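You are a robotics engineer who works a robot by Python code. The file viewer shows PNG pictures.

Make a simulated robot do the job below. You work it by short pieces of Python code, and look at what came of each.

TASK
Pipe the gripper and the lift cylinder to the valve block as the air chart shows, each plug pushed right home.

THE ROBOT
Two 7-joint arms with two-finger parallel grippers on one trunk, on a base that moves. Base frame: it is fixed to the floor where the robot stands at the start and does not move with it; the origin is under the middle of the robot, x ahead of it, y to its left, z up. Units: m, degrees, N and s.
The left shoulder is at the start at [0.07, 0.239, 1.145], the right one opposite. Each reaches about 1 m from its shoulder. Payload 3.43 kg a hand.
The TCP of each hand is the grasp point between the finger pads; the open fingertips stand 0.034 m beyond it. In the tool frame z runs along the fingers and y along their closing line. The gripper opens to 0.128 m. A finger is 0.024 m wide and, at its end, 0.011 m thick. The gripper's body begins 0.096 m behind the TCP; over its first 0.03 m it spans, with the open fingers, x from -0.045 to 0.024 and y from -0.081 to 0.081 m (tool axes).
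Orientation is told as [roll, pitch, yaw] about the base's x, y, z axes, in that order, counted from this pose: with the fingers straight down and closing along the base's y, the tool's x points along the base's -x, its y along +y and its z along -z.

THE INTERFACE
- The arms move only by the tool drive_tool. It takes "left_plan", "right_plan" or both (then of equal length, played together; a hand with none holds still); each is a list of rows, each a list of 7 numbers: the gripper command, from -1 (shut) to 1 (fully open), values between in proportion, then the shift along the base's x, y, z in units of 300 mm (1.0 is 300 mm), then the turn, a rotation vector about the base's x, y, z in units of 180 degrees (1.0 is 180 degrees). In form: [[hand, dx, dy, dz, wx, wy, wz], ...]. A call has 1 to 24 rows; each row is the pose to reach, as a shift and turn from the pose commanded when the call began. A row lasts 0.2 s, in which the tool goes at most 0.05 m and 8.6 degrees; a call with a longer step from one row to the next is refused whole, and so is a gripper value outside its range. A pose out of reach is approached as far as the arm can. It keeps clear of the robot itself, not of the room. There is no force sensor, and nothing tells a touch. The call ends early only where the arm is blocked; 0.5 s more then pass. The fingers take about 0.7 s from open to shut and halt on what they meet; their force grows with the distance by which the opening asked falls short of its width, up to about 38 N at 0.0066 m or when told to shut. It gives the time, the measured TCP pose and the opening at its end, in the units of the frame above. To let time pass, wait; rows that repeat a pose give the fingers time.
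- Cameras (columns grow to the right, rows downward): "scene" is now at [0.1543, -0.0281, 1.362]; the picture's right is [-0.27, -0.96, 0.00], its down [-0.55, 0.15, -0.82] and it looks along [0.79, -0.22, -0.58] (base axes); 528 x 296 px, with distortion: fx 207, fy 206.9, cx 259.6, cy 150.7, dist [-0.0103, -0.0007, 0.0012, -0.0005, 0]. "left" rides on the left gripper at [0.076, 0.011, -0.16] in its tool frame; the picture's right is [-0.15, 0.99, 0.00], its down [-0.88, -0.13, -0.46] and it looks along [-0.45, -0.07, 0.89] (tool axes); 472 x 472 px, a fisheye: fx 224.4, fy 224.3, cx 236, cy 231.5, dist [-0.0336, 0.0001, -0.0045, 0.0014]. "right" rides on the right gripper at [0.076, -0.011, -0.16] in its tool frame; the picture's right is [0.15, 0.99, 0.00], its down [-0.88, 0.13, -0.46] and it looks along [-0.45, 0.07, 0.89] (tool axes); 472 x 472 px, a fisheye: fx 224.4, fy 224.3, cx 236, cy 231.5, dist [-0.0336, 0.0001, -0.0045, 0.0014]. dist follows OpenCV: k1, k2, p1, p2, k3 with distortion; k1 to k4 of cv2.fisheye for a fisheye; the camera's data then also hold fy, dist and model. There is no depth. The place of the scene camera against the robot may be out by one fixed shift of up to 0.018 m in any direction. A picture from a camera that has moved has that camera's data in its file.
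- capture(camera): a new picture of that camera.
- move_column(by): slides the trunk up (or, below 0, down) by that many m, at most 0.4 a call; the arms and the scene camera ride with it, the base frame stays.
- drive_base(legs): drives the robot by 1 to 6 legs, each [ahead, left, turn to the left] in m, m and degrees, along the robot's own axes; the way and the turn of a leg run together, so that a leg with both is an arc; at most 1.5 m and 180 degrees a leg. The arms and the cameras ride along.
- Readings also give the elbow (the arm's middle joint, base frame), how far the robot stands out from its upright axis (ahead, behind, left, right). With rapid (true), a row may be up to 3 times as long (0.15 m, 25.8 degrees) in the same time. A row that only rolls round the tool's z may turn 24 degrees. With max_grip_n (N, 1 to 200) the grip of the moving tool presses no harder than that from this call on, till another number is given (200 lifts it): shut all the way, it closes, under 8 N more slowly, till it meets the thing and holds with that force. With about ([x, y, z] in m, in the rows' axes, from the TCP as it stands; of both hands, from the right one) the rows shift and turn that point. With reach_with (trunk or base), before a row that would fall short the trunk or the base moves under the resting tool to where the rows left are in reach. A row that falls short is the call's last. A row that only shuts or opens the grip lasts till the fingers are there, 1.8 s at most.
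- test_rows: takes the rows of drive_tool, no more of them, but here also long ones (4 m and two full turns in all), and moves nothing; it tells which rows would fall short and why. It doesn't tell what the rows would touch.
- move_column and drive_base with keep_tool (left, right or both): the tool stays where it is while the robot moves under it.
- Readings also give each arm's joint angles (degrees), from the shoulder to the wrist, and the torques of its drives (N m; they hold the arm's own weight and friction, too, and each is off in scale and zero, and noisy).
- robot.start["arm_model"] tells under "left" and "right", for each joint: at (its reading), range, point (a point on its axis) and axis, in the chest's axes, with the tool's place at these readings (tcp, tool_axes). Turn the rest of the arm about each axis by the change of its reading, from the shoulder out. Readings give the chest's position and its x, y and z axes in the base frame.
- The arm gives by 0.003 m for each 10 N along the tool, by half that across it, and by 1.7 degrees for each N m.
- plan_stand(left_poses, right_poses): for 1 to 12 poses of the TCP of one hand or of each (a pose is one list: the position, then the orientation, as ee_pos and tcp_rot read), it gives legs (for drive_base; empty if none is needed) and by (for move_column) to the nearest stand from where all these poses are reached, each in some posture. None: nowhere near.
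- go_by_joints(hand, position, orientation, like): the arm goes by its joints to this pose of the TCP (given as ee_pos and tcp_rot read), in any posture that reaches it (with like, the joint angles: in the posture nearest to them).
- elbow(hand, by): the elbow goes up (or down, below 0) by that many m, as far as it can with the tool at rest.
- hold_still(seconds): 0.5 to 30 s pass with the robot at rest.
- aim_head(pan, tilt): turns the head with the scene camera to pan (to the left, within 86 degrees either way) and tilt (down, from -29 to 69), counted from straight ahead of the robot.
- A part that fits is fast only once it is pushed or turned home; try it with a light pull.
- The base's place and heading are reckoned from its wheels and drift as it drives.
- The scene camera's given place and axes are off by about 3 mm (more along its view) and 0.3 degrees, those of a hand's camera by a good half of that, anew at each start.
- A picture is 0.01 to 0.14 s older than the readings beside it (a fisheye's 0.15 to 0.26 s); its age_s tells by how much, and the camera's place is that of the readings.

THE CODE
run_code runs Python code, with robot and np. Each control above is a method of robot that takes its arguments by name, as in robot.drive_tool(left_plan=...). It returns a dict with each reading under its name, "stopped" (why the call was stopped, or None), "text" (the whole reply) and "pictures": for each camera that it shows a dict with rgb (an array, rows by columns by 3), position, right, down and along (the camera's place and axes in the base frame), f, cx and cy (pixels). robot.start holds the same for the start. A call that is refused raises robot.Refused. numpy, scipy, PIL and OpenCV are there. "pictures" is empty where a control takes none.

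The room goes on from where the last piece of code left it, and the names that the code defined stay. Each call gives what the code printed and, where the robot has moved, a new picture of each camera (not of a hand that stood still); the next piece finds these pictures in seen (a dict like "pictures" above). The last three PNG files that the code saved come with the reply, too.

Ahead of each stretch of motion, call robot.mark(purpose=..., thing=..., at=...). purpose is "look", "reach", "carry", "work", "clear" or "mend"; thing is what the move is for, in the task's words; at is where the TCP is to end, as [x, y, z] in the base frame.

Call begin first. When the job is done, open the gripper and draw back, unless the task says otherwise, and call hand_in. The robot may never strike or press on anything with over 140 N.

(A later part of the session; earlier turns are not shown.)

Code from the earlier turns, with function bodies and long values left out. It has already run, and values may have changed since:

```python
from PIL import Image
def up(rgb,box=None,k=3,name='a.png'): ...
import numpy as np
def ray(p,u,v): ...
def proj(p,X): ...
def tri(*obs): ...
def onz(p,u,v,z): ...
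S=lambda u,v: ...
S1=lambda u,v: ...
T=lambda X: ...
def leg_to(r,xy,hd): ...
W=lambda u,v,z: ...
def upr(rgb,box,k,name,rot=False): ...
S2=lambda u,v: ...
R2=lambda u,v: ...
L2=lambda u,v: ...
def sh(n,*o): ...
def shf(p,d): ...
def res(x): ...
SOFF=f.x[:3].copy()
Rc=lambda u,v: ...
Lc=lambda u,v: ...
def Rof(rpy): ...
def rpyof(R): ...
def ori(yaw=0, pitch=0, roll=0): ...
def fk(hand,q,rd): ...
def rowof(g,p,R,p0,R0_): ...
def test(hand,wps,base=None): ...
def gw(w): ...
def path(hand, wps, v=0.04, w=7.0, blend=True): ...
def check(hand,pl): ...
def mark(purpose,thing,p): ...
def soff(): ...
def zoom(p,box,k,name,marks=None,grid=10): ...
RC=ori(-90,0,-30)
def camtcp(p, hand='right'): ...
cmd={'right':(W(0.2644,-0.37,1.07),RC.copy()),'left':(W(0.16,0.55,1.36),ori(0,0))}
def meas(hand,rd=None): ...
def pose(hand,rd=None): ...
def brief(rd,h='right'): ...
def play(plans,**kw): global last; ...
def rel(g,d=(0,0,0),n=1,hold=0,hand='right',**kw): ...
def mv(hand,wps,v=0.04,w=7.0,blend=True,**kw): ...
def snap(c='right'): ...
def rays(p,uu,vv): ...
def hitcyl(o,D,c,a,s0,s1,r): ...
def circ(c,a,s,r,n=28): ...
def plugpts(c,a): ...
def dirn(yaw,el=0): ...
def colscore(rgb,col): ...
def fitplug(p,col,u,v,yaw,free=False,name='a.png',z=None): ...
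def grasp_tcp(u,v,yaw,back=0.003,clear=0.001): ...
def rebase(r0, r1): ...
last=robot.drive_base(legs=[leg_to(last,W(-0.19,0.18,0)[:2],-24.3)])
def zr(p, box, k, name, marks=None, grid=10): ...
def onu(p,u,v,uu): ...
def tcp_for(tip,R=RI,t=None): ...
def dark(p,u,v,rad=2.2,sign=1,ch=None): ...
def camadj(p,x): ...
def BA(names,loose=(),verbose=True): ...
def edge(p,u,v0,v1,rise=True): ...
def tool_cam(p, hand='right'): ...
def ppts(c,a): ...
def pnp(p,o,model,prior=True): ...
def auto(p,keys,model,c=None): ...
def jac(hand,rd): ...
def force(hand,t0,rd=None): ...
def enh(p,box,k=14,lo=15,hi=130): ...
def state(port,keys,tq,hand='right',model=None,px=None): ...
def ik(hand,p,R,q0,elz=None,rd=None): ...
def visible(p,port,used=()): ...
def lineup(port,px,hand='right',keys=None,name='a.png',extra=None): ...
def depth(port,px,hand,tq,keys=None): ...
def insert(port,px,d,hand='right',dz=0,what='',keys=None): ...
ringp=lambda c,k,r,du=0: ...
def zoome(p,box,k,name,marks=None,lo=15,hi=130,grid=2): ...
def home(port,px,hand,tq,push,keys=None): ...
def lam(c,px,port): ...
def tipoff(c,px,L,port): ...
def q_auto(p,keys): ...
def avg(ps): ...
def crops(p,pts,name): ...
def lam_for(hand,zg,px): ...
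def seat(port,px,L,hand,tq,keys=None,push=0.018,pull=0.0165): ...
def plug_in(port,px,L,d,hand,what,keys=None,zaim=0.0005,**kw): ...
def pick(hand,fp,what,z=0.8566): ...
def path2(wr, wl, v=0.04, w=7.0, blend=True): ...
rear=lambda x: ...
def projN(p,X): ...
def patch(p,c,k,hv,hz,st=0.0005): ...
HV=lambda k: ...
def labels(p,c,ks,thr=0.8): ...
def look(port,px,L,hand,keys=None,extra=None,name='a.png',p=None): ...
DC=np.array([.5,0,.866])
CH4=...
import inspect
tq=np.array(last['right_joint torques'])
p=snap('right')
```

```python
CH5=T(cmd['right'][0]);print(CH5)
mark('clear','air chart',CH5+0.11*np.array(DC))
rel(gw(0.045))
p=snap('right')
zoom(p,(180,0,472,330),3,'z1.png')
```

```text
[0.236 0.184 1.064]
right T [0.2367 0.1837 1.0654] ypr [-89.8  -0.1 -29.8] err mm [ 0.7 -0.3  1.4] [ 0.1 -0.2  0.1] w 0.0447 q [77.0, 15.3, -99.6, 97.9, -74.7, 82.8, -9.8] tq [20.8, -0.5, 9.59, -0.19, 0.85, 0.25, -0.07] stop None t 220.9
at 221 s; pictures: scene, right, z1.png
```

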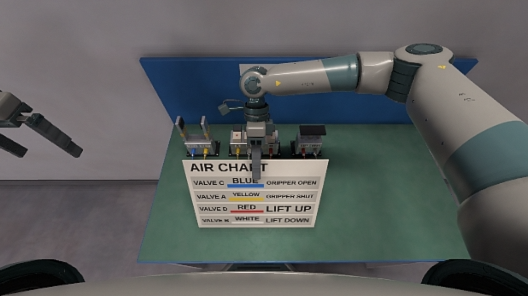

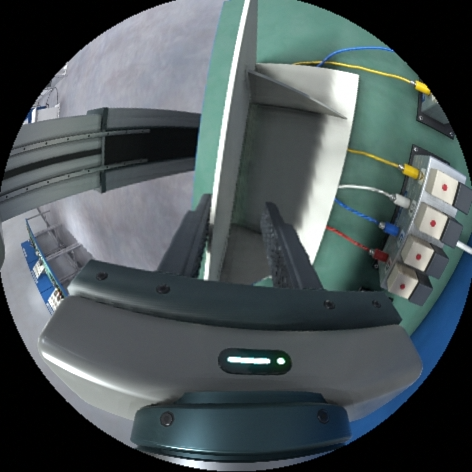

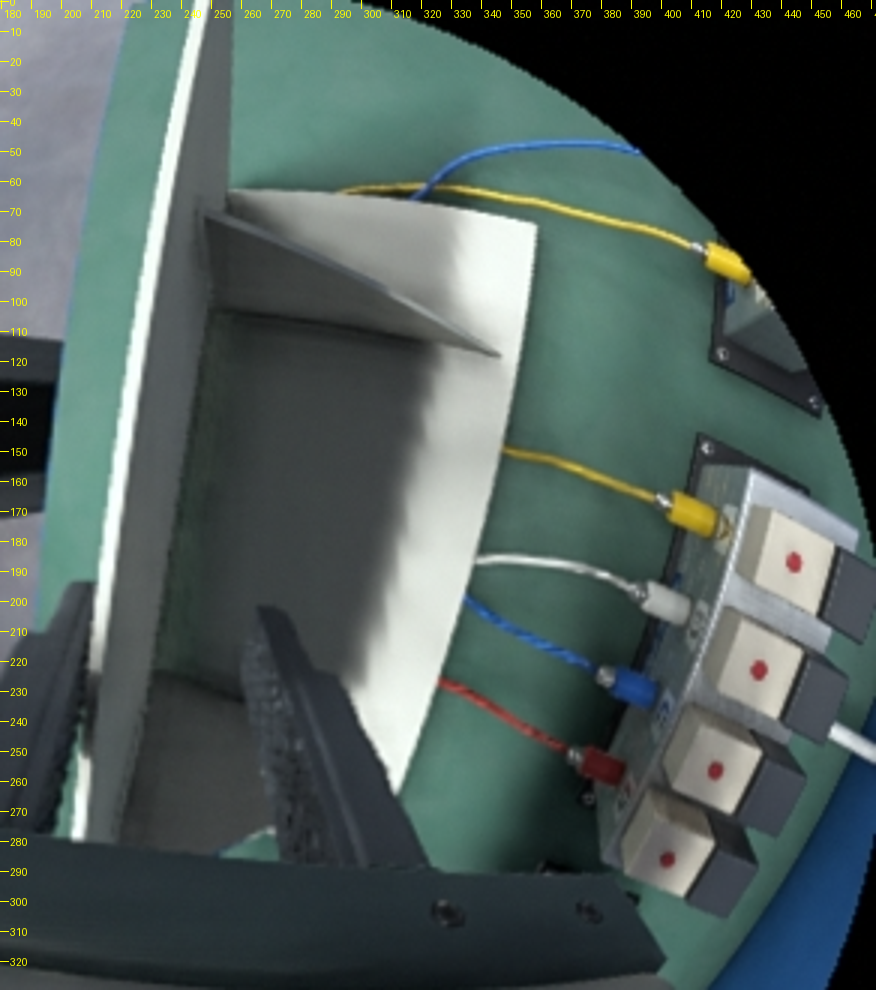

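```python
zoom(p,(170,170,290,300),8,'z1.png')
ps=snap('scene')
zoom(ps,(160,100,360,250),5,'z2.png')
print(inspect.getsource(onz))
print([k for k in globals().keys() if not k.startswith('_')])
```

```text
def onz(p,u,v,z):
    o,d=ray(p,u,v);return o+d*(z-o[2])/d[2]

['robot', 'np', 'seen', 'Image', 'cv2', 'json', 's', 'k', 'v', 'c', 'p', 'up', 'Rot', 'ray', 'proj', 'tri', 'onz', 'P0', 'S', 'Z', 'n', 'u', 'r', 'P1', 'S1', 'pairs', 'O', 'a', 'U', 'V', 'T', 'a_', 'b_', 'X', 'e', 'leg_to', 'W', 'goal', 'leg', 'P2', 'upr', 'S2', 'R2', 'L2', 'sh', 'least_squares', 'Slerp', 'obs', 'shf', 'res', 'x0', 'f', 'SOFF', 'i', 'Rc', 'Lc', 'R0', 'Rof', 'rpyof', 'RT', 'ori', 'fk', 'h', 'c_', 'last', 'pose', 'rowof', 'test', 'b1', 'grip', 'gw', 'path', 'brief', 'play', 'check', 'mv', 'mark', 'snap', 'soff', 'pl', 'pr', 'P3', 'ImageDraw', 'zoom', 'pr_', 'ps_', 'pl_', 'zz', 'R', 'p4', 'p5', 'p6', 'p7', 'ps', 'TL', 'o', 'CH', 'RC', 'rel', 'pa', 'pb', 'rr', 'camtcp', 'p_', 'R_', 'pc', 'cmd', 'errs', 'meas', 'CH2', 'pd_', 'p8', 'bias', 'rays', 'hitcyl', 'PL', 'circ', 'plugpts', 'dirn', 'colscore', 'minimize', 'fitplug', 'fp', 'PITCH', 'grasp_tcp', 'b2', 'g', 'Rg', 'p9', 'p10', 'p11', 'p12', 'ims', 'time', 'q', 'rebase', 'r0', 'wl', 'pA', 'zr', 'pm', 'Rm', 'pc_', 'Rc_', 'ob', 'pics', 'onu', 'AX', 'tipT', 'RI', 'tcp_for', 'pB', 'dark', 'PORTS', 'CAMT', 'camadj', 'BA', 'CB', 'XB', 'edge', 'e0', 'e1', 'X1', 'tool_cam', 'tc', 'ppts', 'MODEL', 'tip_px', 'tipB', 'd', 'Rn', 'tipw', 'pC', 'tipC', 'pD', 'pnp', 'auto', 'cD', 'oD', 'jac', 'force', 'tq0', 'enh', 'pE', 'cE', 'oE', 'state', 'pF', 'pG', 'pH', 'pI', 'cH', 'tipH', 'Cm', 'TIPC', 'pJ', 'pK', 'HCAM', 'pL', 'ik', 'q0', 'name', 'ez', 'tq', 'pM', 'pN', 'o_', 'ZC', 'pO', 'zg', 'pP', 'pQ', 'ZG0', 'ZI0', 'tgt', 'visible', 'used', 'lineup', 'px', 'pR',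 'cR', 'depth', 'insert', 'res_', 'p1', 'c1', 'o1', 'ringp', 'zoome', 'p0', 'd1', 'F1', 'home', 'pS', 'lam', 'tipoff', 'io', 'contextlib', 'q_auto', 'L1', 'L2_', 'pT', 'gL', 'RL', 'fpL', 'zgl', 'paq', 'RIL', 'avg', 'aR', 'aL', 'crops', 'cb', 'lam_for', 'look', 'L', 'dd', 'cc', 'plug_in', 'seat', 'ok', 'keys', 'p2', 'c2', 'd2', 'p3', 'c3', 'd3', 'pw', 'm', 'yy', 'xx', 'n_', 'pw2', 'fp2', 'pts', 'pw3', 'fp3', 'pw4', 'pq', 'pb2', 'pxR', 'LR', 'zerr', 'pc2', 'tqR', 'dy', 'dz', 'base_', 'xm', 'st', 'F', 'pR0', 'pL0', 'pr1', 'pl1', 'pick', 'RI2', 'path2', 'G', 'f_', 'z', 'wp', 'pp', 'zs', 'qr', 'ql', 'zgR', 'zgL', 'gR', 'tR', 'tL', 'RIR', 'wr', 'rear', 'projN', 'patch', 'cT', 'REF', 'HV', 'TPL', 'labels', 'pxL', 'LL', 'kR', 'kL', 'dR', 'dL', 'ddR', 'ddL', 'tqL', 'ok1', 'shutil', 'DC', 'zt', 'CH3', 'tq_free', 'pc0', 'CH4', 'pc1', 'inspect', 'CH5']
at 221 s; pictures: z1.png, z2.png
```

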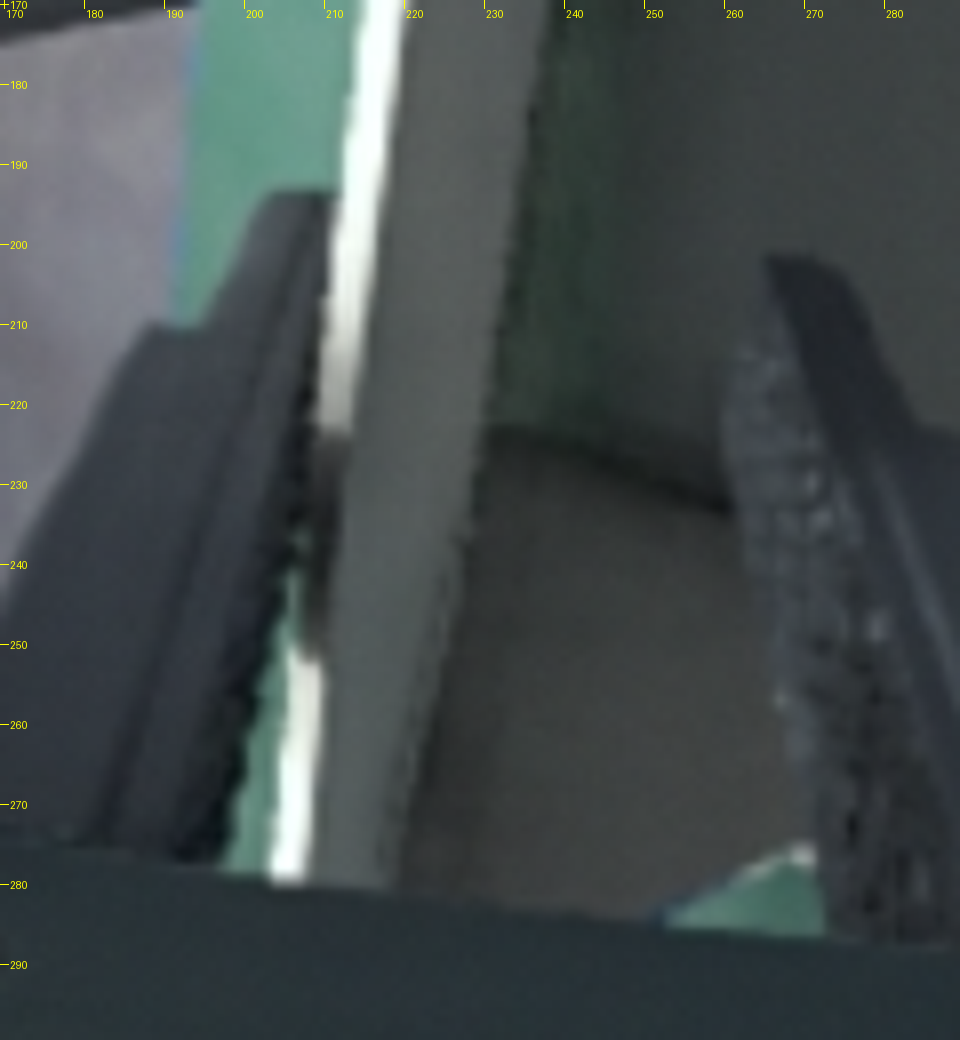

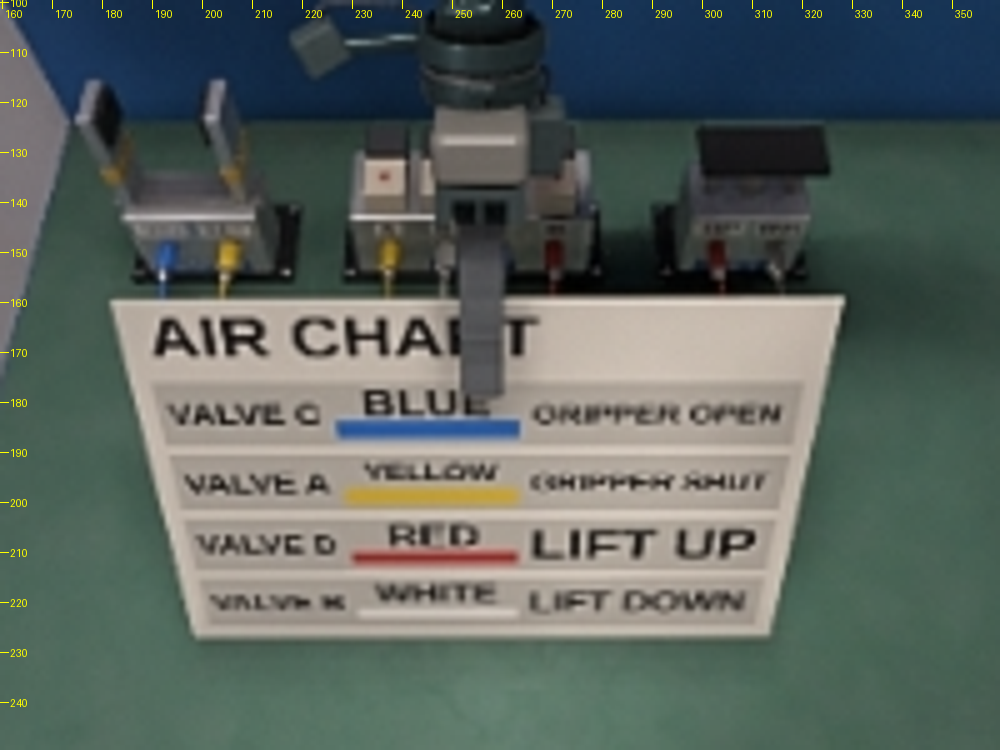

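```python
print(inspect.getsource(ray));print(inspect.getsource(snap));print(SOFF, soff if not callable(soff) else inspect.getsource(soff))
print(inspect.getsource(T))
for nm,(x,y) in dict(bl=(198.2,227.0),br=(313.3,226.6)).items():
    print(nm,T(onz(ps,x,y,0.822)))
for nm,(x,y) in dict(tl=(181.3,158.6),tr=(328.3,158.2)).items():
    for z in (1.07,1.08,1.09): print(nm,z,T(onz(ps,x,y,z)))
for nm in ('P0','P1','P2','P3'):
    print(nm, type(globals()[nm]), list(globals()[nm].keys()) if isinstance(globals()[nm],dict) else '')
```

```text
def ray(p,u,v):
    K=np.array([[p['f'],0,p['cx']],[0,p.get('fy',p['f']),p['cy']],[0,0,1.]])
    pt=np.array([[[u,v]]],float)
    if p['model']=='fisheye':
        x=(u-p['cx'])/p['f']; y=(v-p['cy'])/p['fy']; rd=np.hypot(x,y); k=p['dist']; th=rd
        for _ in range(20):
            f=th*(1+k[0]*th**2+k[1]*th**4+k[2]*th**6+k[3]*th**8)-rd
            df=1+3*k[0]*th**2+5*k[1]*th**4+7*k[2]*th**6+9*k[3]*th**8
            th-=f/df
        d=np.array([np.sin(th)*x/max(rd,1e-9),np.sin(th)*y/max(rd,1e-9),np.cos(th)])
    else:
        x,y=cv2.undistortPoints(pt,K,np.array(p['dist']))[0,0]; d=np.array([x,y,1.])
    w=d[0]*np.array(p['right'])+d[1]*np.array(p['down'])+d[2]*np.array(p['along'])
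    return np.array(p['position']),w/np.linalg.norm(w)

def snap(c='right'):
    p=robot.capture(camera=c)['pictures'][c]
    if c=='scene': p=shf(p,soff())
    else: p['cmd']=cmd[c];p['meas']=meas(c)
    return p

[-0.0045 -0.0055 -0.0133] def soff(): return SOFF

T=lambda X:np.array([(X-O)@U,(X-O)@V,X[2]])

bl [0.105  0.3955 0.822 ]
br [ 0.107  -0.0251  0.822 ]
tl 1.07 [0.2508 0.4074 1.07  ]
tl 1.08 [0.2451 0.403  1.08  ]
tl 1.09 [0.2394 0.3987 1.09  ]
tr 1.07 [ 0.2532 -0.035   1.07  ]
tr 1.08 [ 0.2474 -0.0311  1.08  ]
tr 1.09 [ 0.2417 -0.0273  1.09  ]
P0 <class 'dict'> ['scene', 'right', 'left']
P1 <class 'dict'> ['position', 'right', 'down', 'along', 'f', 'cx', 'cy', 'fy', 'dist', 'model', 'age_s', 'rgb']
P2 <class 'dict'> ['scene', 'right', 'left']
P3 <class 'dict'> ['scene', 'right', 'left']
at 221 s; pictures: none, as the robot has not moved
```

```python
rel(gw(0.09))
p_b=snap('right');ps2=snap('scene')
zoom(p_b,(150,0,472,330),3,'z1.png')
zoom(ps2,(160,100,360,250),5,'z2.png')
```

```text
right T [0.2358 0.1856 1.0651] ypr [-89.8  -0.1 -29.9] err mm [-0.2  1.6  1.1] [ 0.1 -0.1  0.1] w 0.0903 q [77.0, 15.3, -99.6, 98.0, -74.6, 82.8, -9.8] tq [20.72, -0.45, 9.23, 0.09, 0.74, 0.25, 0.01] stop None t 221.7
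at 222 s; pictures: scene, right, z1.png, z2.png
```

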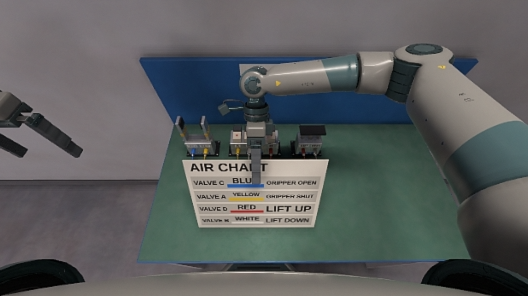

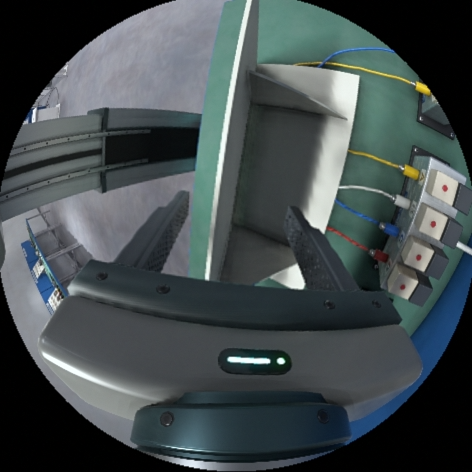

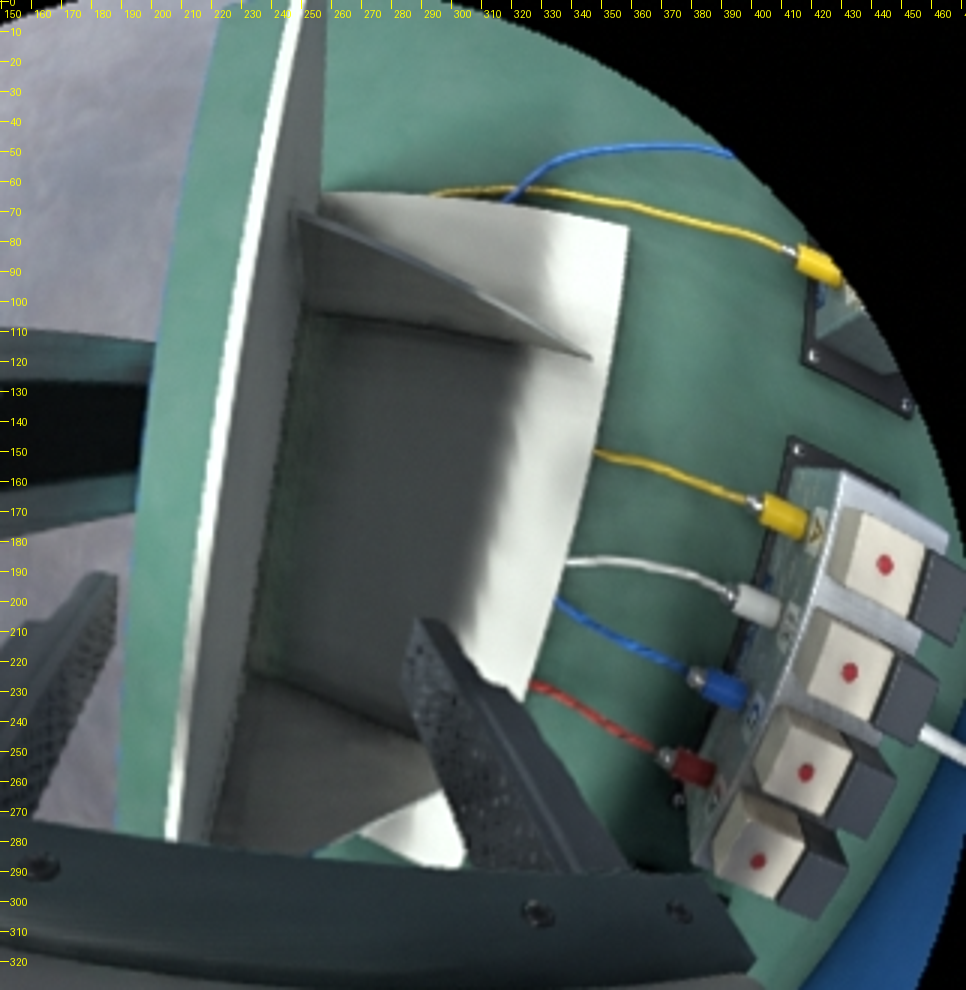

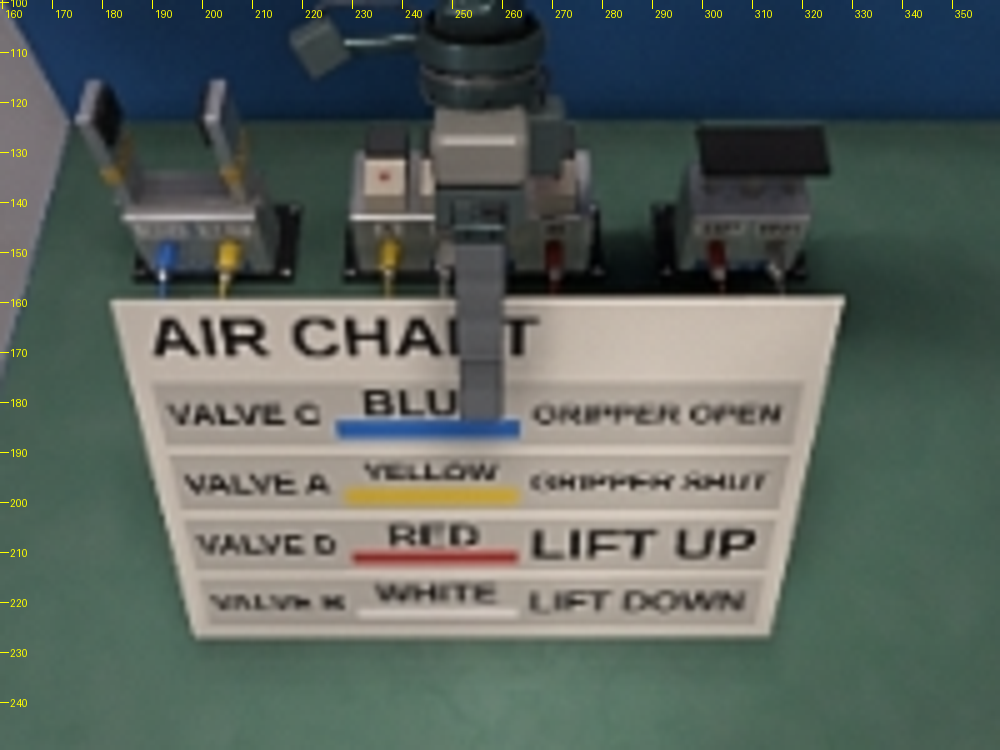

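```python
w1=CH5+0.11*np.array([0.45,0,0.893])
END=np.array([0.28,-0.20,1.22])
wps=[(w1,RC,gw(0.09),0.03),((0.30,0.08,1.20),ori(-88,0,-22),1.0,0.045),(END,ori(-70,0,0),1.0,0.045)]
pl=path('right',wps,0.04,7.0,True)
print(check('right',pl),len(pl))
for g_,p_,R_ in pl: print(round(g_,2),T(p_).round(3))
```

```text
right 13 every row is in reach
True 13
0.41 [0.249 0.184 1.09 ]
0.41 [0.262 0.184 1.115]
0.41 [0.275 0.184 1.141]
0.44 [0.285 0.169 1.162]
0.67 [0.292 0.138 1.179]
0.9 [0.297 0.097 1.192]
1.0 [0.298 0.056 1.201]
1.0 [0.295 0.014 1.205]
1.0 [ 0.292 -0.029  1.208]
1.0 [ 0.289 -0.072  1.211]
1.0 [ 0.286 -0.115  1.214]
1.0 [ 0.283 -0.157  1.217]
1.0 [ 0.28 -0.2   1.22]
at 222 s; pictures: scene
```

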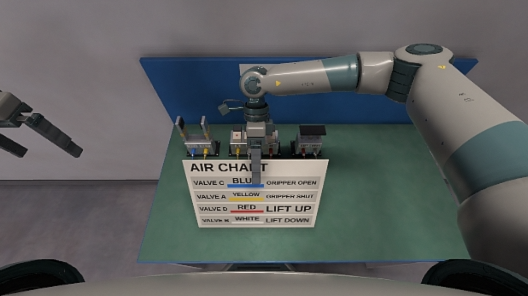

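```python
mark('clear','air chart',END)
play({'right':pl})
pf=snap('right');ps3=snap('scene')
zoom(ps3,(160,100,360,250),5,'z2.png')
Image.fromarray(pf['rgb']).resize((1416,1416),Image.BICUBIC).save('z1.png')
```

```text
right T [ 0.281  -0.1986  1.2216] ypr [-70.   -0.3  -0.1] err mm [1.  1.4 1.6] [0.2 0.2 0. ] w 0.1281 q [93.2, 70.5, -91.4, 124.9, -88.0, 90.4, -55.6] tq [11.98, -0.45, 8.84, -1.81, -0.07, 0.21, 0.06] stop None t 225.0
at 225 s; pictures: scene, right, z2.png, z1.png
```

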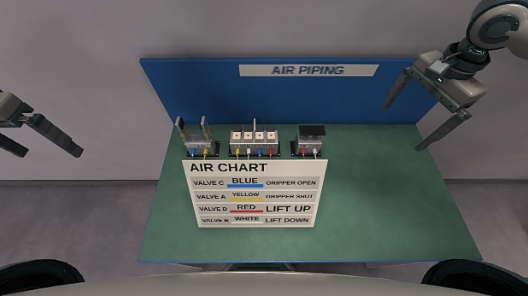

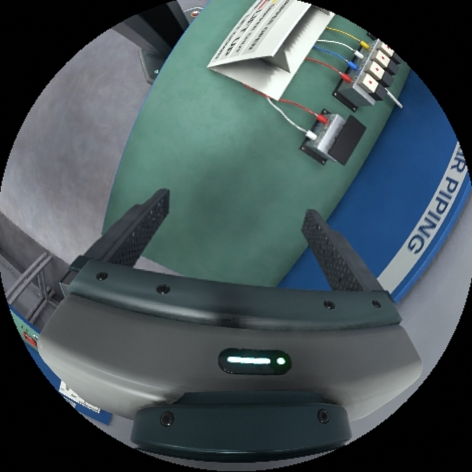

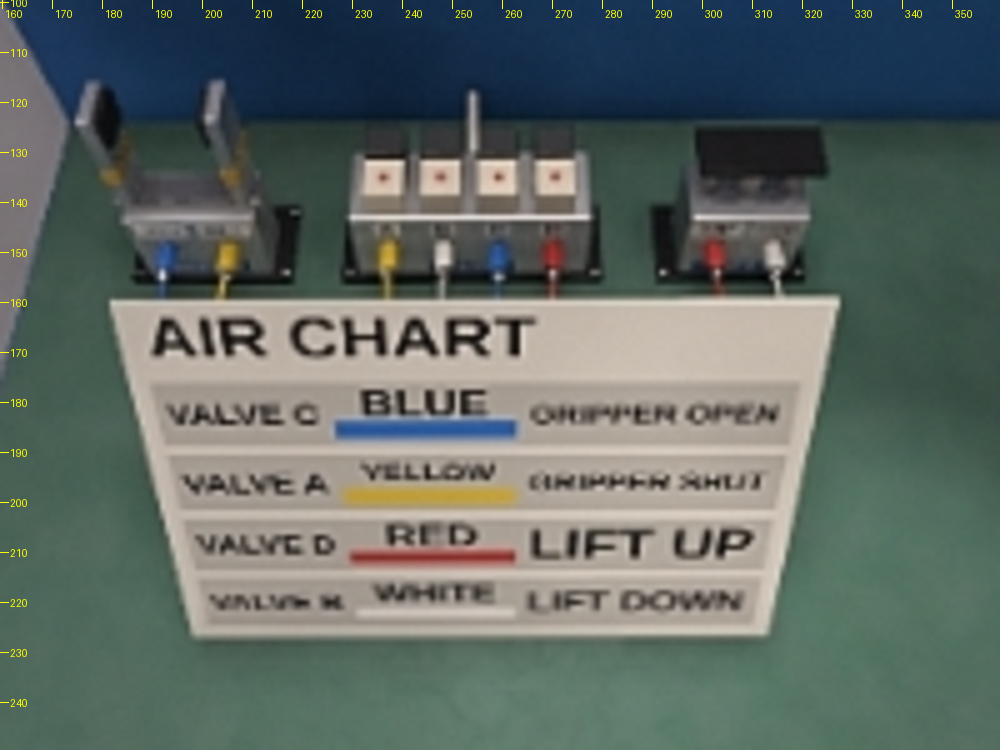

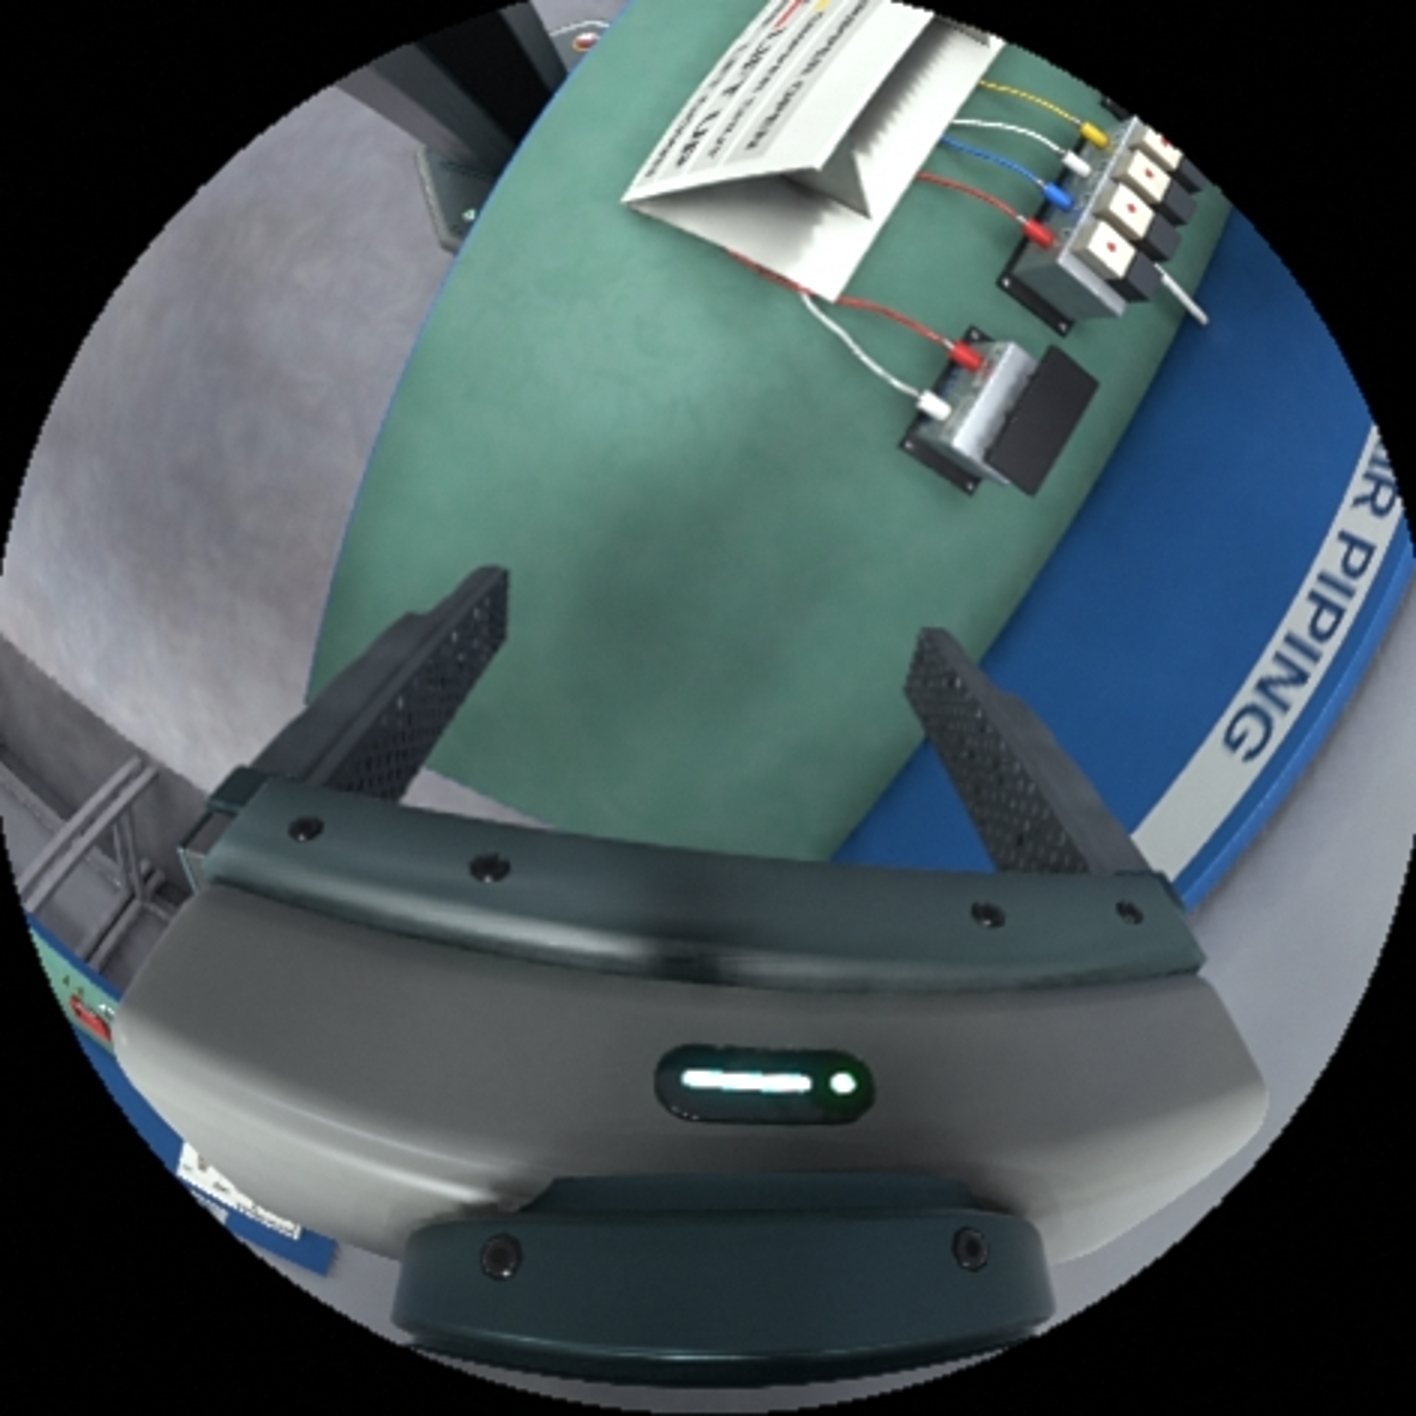

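```python
ims=[snap('right')['rgb'].astype(float) for _ in range(4)]
pf2=dict(pf);pf2['rgb']=np.mean(ims,0).astype(np.uint8)
zoom(pf2,(285,25,395,170),8,'z1.png')
ims=[snap('scene')['rgb'].astype(float) for _ in range(4)]
ps4=dict(ps3);ps4['rgb']=np.mean(ims,0).astype(np.uint8)
zoom(ps4,(180,130,330,165),9,'z2.png')
pl_f=snap('left');Image.fromarray(pl_f['rgb']).resize((944,944),Image.BICUBIC).save('z3.png')
print(T(onz(pf,208,67.5,0.822)))
```

```text
[ 0.1087 -0.0226  0.822 ]
at 225 s; pictures: z1.png, z2.png, z3.png
```

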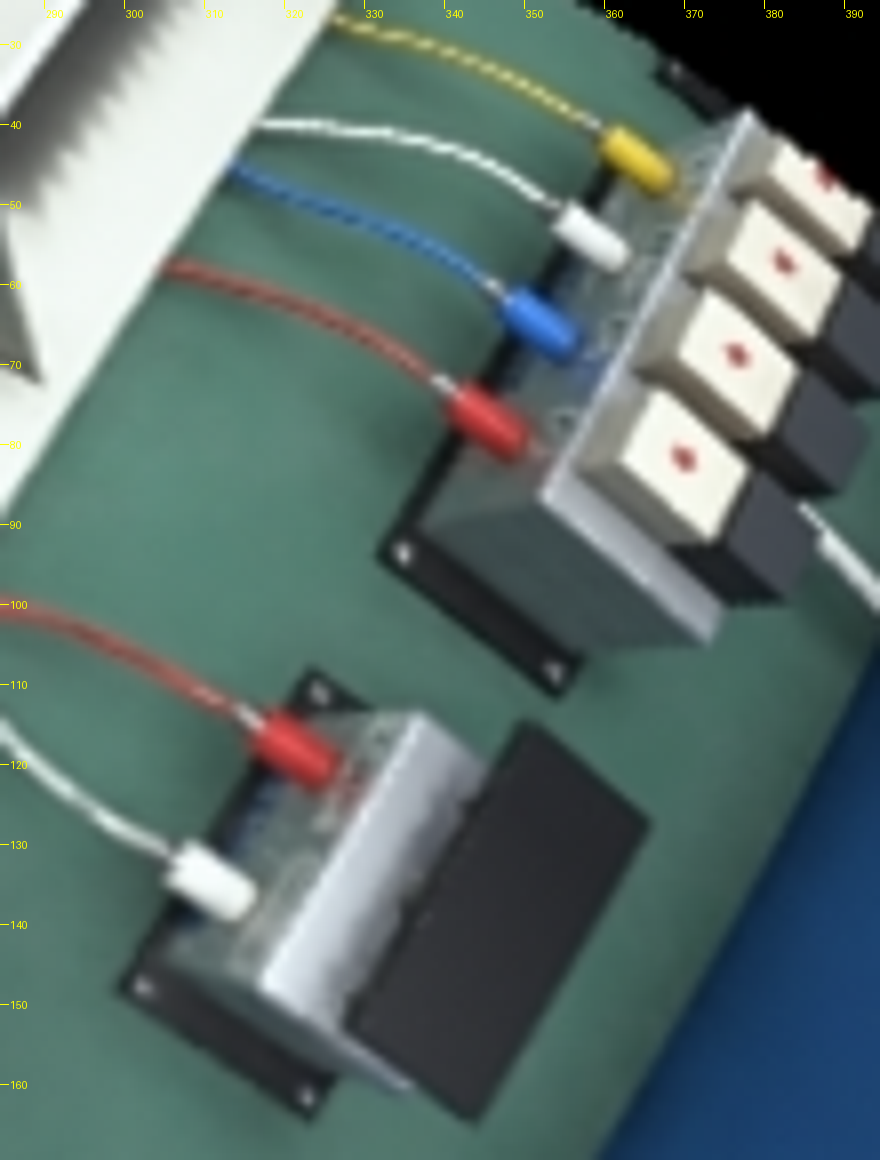

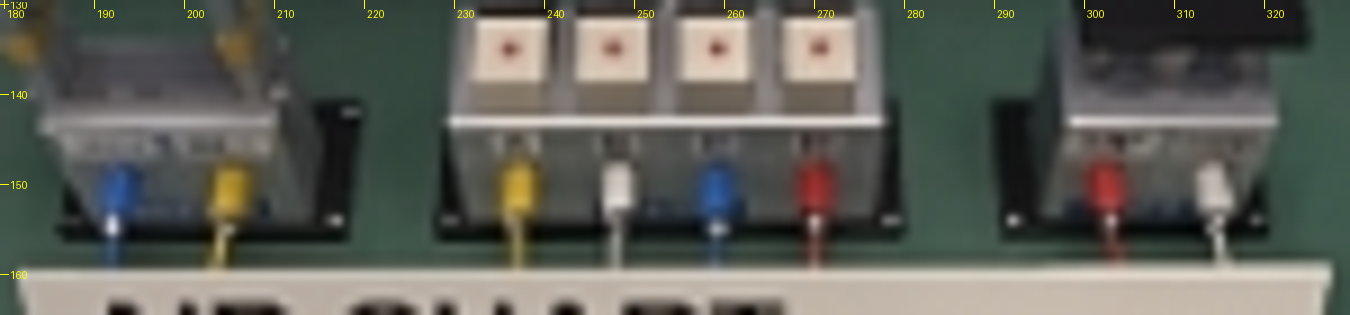

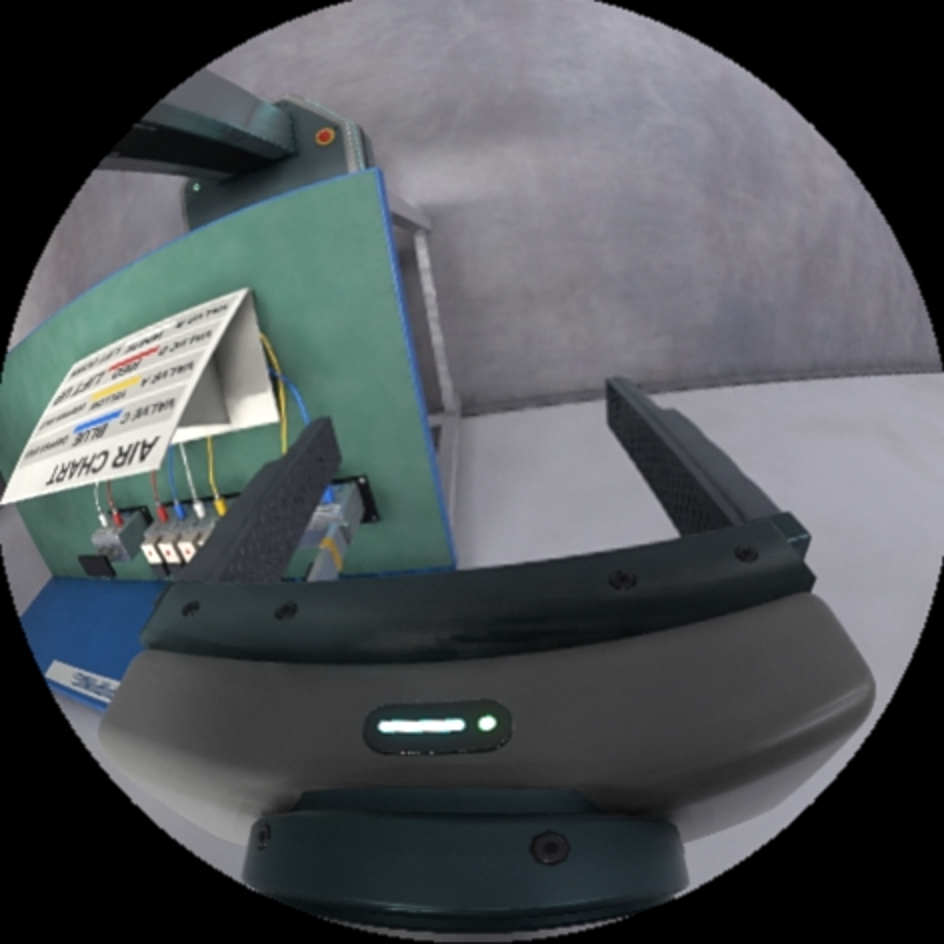

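Request:
hand_in()

```text
Handed in.
```

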